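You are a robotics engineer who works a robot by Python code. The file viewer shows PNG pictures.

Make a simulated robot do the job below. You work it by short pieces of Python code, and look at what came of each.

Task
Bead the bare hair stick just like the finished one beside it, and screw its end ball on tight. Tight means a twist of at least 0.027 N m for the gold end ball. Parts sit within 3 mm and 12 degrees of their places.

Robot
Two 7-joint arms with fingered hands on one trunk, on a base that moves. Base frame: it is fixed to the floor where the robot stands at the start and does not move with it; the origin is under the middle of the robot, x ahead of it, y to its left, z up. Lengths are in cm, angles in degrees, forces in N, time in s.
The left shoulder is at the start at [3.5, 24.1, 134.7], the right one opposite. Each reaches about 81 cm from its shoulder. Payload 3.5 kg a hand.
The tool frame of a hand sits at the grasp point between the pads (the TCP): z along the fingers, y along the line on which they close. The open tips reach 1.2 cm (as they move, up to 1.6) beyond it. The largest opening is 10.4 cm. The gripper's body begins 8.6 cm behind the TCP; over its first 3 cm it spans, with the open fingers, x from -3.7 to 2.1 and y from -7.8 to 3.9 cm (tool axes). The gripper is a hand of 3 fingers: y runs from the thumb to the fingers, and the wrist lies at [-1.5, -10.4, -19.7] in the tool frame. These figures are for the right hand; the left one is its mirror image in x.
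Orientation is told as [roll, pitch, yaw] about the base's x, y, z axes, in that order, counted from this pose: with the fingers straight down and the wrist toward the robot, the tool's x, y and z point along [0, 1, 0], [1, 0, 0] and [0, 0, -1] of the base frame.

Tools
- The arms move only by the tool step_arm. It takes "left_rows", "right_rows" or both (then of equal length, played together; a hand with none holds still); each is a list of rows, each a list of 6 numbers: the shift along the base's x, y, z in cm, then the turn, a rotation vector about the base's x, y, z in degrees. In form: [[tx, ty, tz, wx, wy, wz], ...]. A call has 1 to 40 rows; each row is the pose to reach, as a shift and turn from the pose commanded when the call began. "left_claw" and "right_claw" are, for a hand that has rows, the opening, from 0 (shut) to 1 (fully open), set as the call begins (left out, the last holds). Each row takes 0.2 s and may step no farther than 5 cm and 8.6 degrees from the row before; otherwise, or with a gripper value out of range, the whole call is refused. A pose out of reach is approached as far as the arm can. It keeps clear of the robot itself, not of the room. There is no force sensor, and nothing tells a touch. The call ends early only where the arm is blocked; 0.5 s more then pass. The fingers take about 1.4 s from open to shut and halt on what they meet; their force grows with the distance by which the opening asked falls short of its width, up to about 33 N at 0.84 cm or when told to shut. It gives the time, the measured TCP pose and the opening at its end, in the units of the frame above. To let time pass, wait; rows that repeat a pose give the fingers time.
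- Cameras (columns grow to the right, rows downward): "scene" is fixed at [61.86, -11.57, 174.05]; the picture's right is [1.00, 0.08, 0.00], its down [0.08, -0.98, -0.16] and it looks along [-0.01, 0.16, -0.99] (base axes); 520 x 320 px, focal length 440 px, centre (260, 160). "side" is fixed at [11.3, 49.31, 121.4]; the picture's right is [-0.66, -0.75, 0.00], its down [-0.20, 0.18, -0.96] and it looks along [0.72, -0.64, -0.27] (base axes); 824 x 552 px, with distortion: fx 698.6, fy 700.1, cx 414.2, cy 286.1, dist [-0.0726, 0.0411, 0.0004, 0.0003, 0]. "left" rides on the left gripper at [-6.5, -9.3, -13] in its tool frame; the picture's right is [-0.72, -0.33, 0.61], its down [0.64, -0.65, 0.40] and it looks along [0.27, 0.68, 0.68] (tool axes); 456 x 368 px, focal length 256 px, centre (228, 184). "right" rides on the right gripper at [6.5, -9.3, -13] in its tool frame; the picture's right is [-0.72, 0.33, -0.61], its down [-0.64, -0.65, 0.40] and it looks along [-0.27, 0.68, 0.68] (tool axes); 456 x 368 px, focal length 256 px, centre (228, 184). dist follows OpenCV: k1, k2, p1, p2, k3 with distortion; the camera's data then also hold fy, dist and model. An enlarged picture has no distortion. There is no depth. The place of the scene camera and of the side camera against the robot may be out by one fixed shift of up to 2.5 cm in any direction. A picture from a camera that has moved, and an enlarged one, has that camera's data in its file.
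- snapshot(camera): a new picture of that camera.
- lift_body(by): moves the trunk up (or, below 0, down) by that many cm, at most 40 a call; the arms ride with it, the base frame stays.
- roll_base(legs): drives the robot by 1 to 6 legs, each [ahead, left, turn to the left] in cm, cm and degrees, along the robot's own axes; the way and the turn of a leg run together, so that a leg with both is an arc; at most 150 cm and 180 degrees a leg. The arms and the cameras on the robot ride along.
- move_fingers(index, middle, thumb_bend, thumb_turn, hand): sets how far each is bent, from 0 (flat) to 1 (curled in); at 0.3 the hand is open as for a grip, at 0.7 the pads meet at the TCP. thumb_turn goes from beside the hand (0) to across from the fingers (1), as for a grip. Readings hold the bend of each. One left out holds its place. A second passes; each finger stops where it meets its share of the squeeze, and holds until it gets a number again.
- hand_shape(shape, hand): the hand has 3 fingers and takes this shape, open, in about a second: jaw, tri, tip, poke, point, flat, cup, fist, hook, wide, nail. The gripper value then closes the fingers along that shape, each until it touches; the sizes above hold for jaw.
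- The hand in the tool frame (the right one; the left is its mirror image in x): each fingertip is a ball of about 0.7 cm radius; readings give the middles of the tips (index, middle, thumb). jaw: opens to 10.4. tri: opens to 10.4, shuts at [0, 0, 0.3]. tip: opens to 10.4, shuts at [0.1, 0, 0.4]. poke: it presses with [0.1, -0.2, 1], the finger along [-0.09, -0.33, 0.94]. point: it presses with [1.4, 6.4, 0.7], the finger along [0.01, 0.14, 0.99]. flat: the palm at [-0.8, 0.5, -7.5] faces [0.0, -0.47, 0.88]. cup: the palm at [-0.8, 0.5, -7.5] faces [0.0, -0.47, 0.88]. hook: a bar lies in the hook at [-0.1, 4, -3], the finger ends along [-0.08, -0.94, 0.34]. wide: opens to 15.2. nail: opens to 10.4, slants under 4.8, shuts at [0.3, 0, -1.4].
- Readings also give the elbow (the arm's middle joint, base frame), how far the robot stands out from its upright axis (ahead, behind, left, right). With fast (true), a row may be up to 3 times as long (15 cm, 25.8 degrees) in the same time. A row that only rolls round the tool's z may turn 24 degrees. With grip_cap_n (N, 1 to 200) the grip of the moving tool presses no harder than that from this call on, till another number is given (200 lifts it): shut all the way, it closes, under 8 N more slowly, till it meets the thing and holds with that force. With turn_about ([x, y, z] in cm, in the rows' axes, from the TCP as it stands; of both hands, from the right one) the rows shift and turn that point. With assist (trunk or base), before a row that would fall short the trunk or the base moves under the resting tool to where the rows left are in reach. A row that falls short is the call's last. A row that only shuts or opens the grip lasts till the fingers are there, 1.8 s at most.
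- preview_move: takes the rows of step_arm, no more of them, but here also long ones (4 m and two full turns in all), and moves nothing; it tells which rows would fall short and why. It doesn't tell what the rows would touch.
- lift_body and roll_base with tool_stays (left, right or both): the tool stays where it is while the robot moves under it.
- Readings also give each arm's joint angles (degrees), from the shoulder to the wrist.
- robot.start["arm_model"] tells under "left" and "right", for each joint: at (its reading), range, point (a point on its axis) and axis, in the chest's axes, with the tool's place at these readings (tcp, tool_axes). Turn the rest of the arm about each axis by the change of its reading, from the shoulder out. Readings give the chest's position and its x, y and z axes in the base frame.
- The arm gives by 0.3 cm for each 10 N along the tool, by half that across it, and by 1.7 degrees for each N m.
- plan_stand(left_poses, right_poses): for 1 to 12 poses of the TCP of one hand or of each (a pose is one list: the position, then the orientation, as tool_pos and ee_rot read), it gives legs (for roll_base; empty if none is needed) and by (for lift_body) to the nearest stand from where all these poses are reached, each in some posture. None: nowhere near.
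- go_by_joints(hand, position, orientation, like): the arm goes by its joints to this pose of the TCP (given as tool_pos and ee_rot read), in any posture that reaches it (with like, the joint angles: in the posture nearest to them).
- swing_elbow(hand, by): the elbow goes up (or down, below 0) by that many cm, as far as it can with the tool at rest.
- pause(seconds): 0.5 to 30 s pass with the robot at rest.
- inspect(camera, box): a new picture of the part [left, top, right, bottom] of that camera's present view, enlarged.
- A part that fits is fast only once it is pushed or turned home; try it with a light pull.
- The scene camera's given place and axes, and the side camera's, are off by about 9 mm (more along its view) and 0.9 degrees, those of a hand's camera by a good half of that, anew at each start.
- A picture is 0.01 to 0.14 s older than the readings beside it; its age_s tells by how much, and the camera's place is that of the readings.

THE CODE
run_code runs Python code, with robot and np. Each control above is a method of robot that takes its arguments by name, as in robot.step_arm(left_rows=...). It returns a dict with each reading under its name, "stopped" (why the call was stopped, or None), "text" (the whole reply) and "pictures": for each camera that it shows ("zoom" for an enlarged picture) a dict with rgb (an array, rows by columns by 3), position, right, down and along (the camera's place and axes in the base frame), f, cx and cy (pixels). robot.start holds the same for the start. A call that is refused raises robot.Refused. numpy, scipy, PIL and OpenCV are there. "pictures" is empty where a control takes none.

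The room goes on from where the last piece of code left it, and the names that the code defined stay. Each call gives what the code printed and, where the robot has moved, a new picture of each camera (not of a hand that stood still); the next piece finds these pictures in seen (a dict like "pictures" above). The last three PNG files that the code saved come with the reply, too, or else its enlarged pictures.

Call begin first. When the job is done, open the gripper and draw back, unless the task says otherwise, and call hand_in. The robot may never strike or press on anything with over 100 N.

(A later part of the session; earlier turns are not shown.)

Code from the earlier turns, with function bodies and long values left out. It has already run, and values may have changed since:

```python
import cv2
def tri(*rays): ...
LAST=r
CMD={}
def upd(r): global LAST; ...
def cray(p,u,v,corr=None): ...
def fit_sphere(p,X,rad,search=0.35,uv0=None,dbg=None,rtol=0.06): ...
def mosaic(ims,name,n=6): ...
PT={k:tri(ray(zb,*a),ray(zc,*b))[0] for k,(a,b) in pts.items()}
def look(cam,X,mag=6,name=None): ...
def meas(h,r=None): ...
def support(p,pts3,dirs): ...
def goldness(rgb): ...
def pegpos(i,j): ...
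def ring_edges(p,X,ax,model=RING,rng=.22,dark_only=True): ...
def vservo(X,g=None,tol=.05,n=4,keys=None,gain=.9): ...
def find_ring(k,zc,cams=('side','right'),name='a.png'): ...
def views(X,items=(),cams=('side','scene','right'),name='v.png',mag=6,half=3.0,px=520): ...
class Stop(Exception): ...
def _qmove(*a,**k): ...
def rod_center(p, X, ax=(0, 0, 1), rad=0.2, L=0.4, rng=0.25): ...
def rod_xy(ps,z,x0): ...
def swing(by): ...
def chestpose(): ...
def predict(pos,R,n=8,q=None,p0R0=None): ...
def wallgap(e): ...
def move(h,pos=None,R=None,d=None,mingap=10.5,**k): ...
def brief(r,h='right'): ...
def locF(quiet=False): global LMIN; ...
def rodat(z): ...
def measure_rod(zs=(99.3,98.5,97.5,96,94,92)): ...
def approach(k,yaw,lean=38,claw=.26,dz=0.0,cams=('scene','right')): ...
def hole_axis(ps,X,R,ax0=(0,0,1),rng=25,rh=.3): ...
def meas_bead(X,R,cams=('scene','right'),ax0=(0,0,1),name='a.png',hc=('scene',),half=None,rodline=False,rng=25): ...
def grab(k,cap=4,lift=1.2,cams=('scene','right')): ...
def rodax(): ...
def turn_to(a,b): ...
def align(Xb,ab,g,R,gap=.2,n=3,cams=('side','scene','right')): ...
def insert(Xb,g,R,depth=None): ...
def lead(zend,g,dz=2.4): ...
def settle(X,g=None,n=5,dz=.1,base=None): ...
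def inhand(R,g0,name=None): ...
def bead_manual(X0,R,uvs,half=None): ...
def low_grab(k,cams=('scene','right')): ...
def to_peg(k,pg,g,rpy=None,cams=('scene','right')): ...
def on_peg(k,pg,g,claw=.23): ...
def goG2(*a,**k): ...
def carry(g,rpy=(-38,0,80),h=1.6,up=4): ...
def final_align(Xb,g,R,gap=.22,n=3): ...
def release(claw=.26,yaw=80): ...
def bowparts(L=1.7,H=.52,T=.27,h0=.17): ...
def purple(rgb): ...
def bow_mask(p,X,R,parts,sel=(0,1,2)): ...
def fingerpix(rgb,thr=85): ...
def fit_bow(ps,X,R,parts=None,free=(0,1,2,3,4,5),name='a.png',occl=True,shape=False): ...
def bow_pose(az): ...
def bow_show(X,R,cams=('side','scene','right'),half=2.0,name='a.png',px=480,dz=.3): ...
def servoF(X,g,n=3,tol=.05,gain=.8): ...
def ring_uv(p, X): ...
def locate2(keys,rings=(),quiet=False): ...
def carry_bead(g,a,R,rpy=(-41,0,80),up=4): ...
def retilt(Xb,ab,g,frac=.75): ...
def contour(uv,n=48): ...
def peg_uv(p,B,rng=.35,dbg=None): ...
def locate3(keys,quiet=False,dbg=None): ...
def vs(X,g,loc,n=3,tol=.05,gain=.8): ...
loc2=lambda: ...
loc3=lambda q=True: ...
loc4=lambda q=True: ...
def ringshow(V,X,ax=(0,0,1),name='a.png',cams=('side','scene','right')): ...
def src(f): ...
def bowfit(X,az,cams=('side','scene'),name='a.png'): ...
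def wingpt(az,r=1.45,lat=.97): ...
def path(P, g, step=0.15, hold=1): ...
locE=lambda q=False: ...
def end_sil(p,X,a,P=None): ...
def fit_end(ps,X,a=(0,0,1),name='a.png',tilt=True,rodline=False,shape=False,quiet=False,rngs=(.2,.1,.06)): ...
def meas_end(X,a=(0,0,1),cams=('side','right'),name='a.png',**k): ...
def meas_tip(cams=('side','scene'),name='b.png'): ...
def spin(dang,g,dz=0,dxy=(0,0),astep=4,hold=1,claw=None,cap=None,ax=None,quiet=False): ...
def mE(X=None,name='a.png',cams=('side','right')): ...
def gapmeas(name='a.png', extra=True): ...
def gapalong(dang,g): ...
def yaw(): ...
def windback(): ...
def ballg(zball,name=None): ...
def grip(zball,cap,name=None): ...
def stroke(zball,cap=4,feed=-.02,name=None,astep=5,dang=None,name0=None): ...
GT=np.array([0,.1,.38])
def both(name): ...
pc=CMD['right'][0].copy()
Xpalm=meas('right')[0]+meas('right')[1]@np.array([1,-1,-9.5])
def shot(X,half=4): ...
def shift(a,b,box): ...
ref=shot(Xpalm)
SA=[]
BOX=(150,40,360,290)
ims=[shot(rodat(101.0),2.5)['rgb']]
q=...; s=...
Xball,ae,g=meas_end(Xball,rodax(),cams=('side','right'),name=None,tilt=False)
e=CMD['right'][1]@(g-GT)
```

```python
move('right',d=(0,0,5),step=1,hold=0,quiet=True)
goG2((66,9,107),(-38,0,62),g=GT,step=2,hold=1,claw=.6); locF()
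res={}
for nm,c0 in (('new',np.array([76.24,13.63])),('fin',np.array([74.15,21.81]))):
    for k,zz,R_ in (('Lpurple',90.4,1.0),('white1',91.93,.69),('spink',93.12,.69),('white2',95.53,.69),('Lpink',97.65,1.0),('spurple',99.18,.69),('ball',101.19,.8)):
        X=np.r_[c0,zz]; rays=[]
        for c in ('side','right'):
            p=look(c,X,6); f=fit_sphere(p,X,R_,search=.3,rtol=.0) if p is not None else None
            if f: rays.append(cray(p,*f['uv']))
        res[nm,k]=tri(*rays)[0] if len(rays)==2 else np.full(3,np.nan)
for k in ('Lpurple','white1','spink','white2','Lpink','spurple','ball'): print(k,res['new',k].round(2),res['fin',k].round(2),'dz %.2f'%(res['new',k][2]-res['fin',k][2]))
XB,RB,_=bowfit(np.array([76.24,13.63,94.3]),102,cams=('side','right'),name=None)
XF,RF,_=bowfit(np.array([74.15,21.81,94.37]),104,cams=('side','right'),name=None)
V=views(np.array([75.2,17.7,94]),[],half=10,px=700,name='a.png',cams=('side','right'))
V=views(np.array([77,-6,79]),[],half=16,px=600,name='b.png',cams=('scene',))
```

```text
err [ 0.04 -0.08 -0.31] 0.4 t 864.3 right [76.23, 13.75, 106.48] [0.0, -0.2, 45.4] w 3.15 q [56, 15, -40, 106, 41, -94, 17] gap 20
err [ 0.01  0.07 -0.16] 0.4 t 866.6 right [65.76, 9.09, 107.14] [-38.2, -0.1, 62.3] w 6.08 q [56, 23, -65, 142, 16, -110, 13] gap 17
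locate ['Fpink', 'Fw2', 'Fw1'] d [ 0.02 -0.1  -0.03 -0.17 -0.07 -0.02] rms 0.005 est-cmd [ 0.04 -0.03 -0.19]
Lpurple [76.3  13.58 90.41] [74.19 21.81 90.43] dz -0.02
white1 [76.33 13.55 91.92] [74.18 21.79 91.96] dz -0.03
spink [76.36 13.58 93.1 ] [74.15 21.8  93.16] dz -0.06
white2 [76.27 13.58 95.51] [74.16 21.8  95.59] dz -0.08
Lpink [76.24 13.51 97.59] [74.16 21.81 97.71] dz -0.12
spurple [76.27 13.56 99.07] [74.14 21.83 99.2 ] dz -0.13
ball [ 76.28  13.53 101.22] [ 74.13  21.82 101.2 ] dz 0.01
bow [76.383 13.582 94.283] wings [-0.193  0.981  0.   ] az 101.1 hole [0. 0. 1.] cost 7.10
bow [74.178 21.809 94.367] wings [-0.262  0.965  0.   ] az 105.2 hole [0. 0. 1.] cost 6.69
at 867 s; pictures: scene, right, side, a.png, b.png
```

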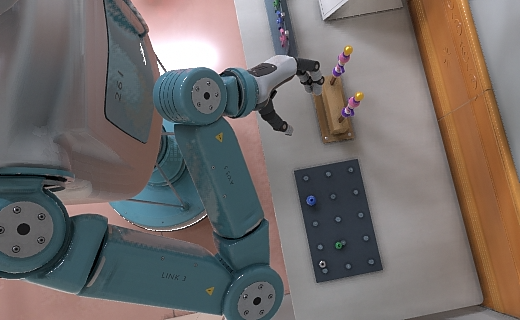

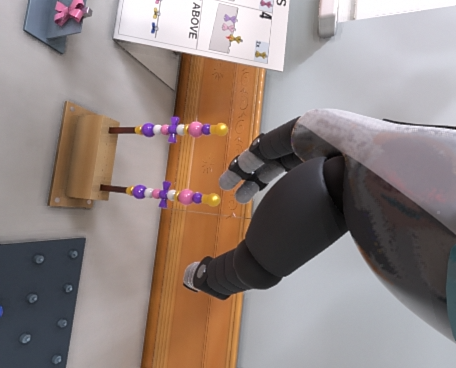

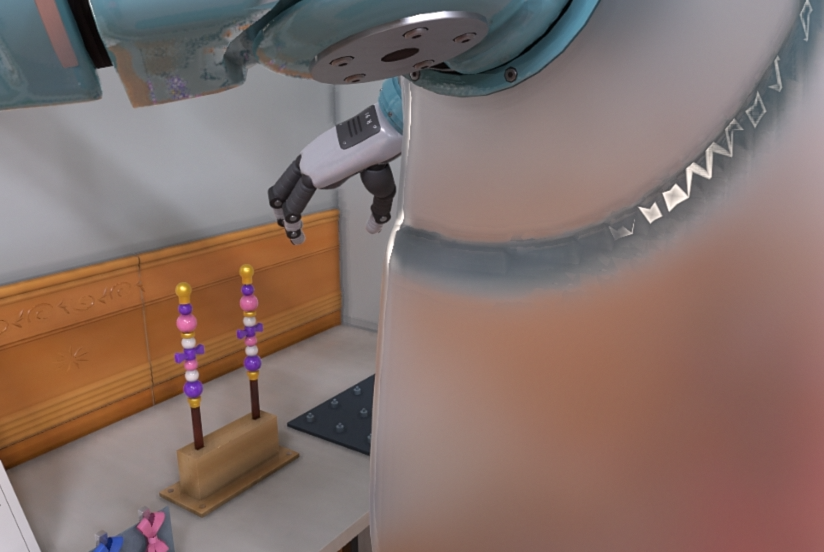

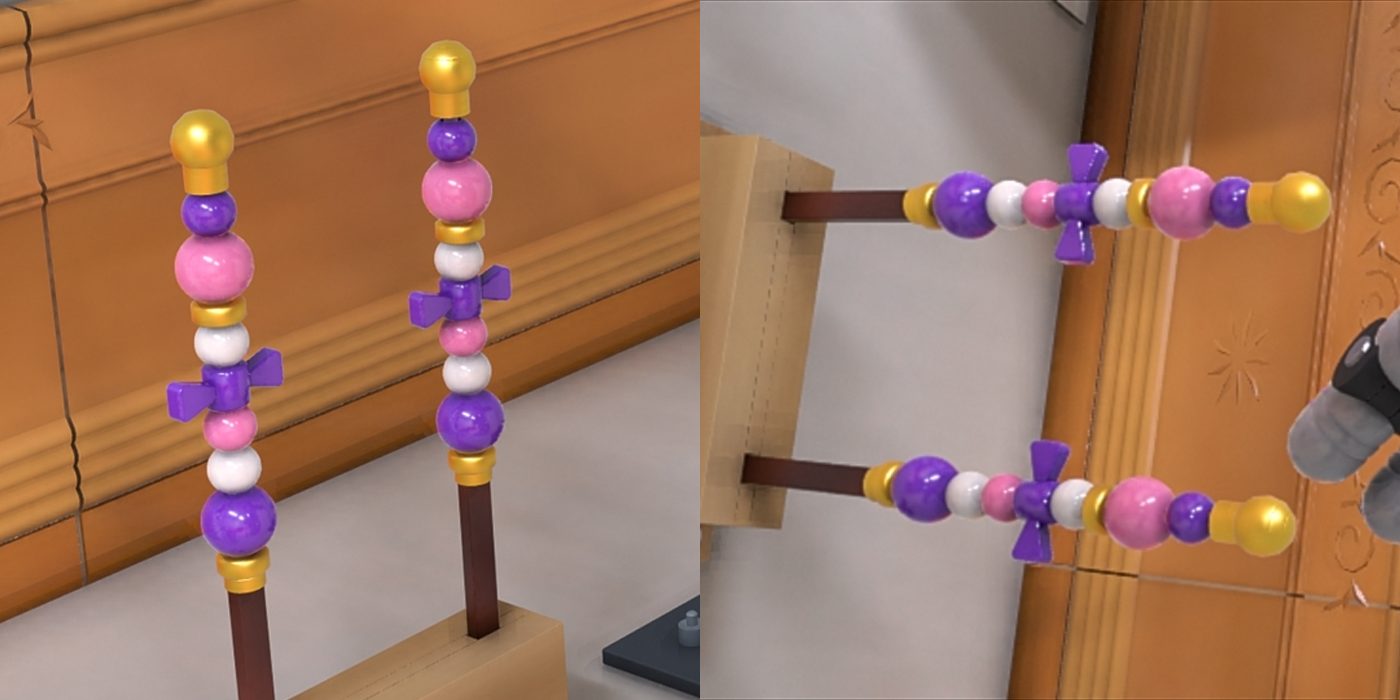

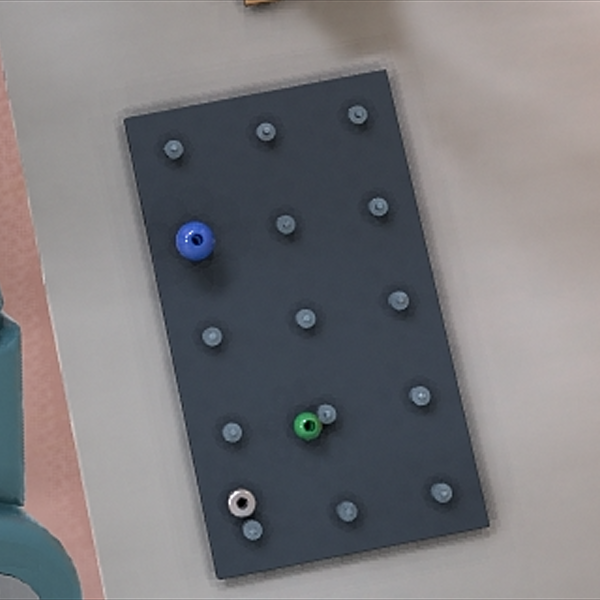

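```python
try: goG2((70,0,114),(-30,0,55),g=GT,step=2,hold=1)
except Stop as e: print('stop',e)
move('right',d=(0,0,0),claw=1.0,cap=200,hold=4)
r=upd(robot.pause(seconds=3)); brief(LAST,'right')
gapmeas(name=None)
XB,RB,_=bowfit(np.array([76.3,13.6,94.3]),102,cams=('side','scene'),name=None)
V=views(np.array([75.2,17.7,94]),[],half=10,px=600,name='a.png',cams=('side','scene'))
V=views(np.array([76,-8,79]),[(PT['blue'],1.0),(PT['green'],.68),(PT['silver'],.7)],half=13,px=600,name='b.png',cams=('scene',))
```

```text
err [ 0.14 -0.06 -0.04] 0.2 t 868.4 right [69.93, -0.03, 114.29] [-30.1, 0.0, 55.2] w 6.08 q [68, 42, -46, 141, 49, -104, 17] gap 8
err [ 0.13 -0.05 -0.04] 0.3 t 874.4 right [69.92, -0.02, 114.29] [-30.2, 0.0, 55.2] w 9.66 q [68, 42, -46, 141, 49, -104, 17] gap 8
t 877.6 right [69.92, -0.02, 114.29] [-30.2, 0.0, 55.2] w 9.66 q [68, 42, -46, 141, 49, -104, 17] gap 8
pink 97.597 purple 99.128 ball 101.224 | ball-purple 2.096 ball-pink 3.628 xy [76.21 13.56] [76.21 13.58]
bow [76.286 13.575 94.3  ] wings [-0.211  0.978  0.   ] az 102.2 hole [0. 0. 1.] cost 25.08
at 881 s; pictures: scene, right, side, a.png, b.png
```

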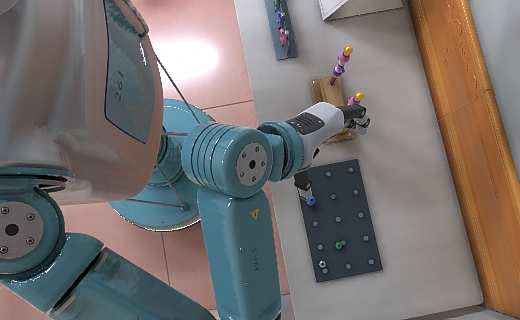

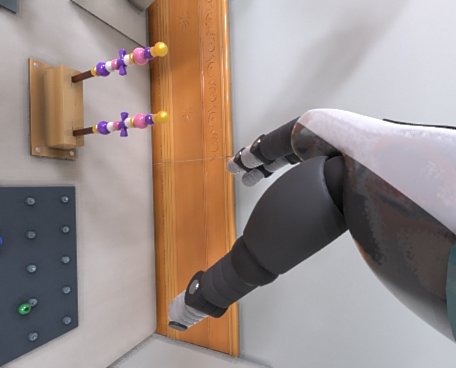

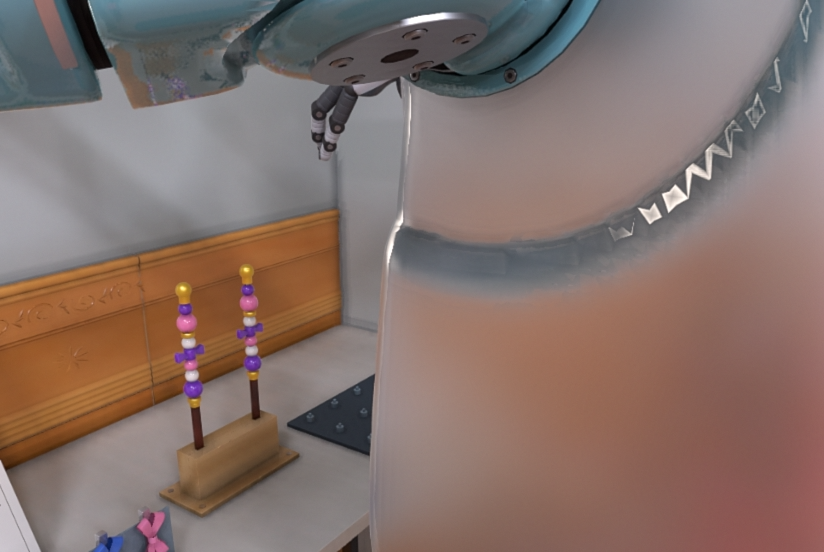

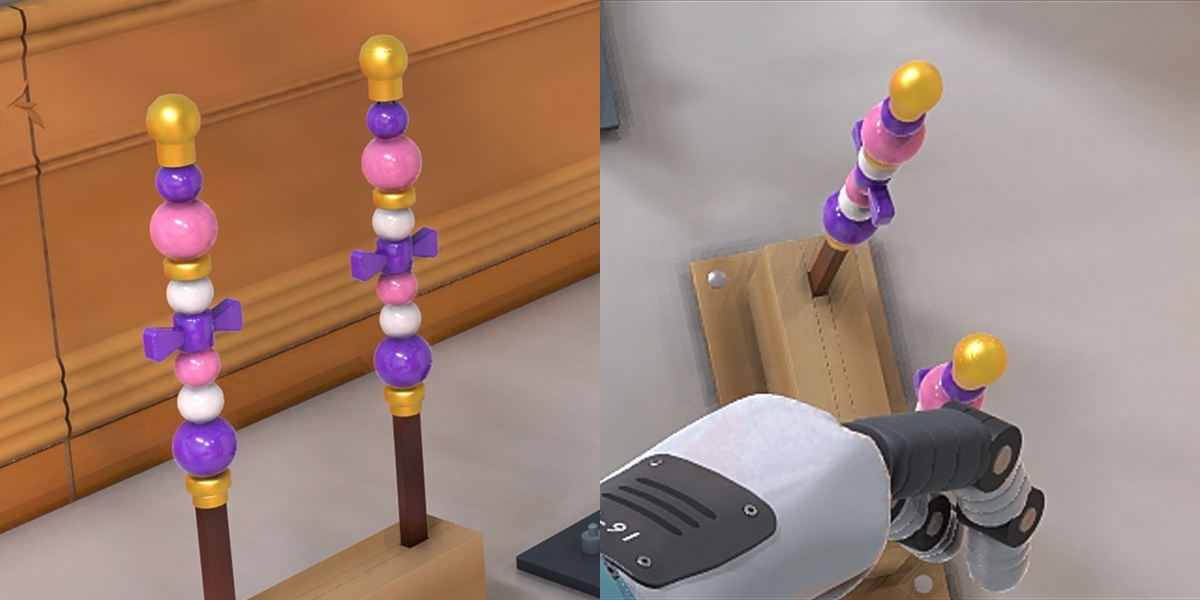

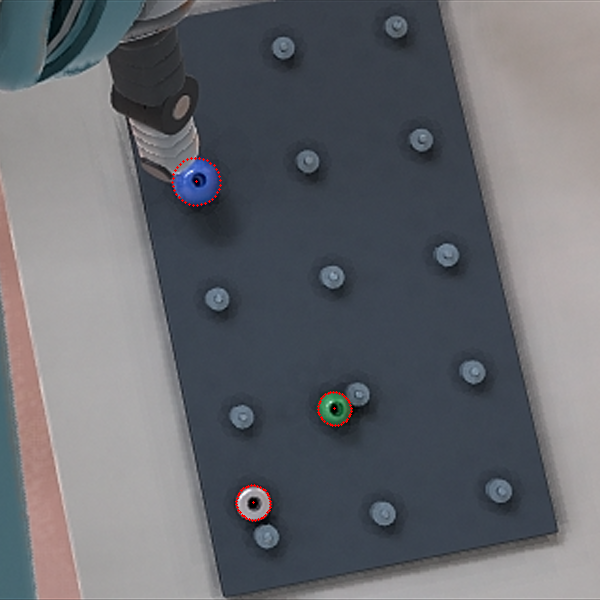

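```python
print(LAST['right_elbow'])
swing(-3); print('gap %.1f'%wallgap(LAST['right_elbow']))
gapmeas(name=None)
```

```text
[58.83, -27.6, 117.83]
swing -3 None elb [58.73, -25.89, 114.74] q [60.9, 36.9, -39.0, 141.3, 45.4, -109.6, 11.2] pos-cmd [ 0.11 -0.05 -0.07]
gap 9.6
pink 97.597 purple 99.129 ball 101.224 | ball-purple 2.095 ball-pink 3.627 xy [76.21 13.56] [76.21 13.58]
at 885 s; pictures: scene, side, 1714_zoom.png
```

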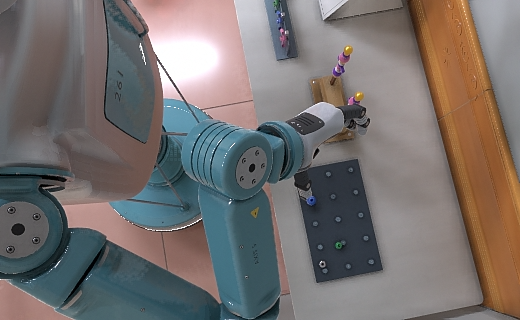

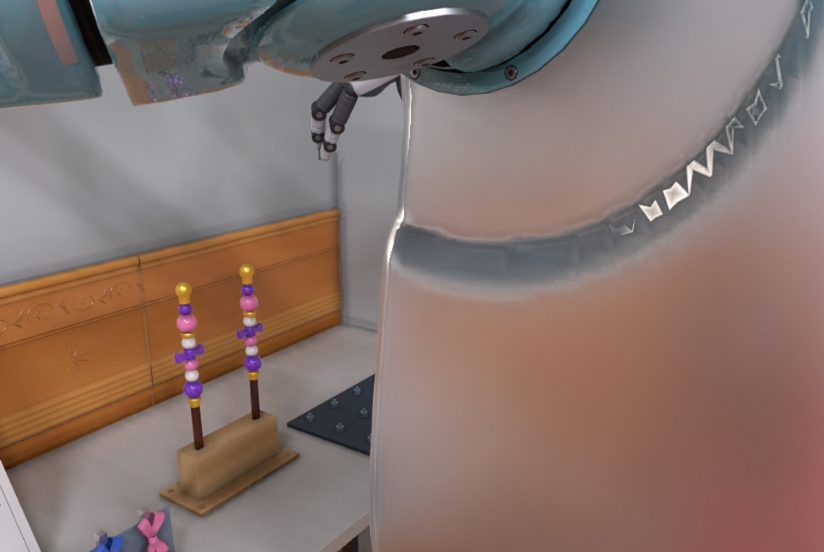

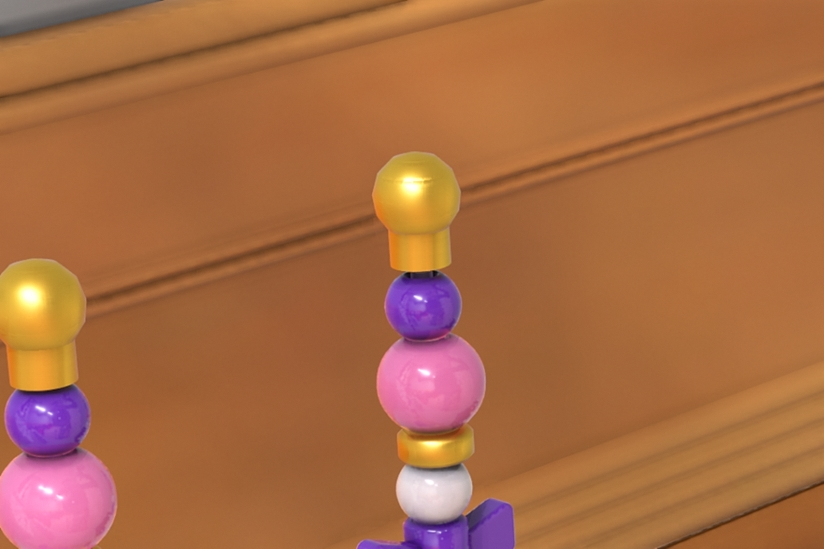

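Request:
hand_in()

```text
Handed in.
```

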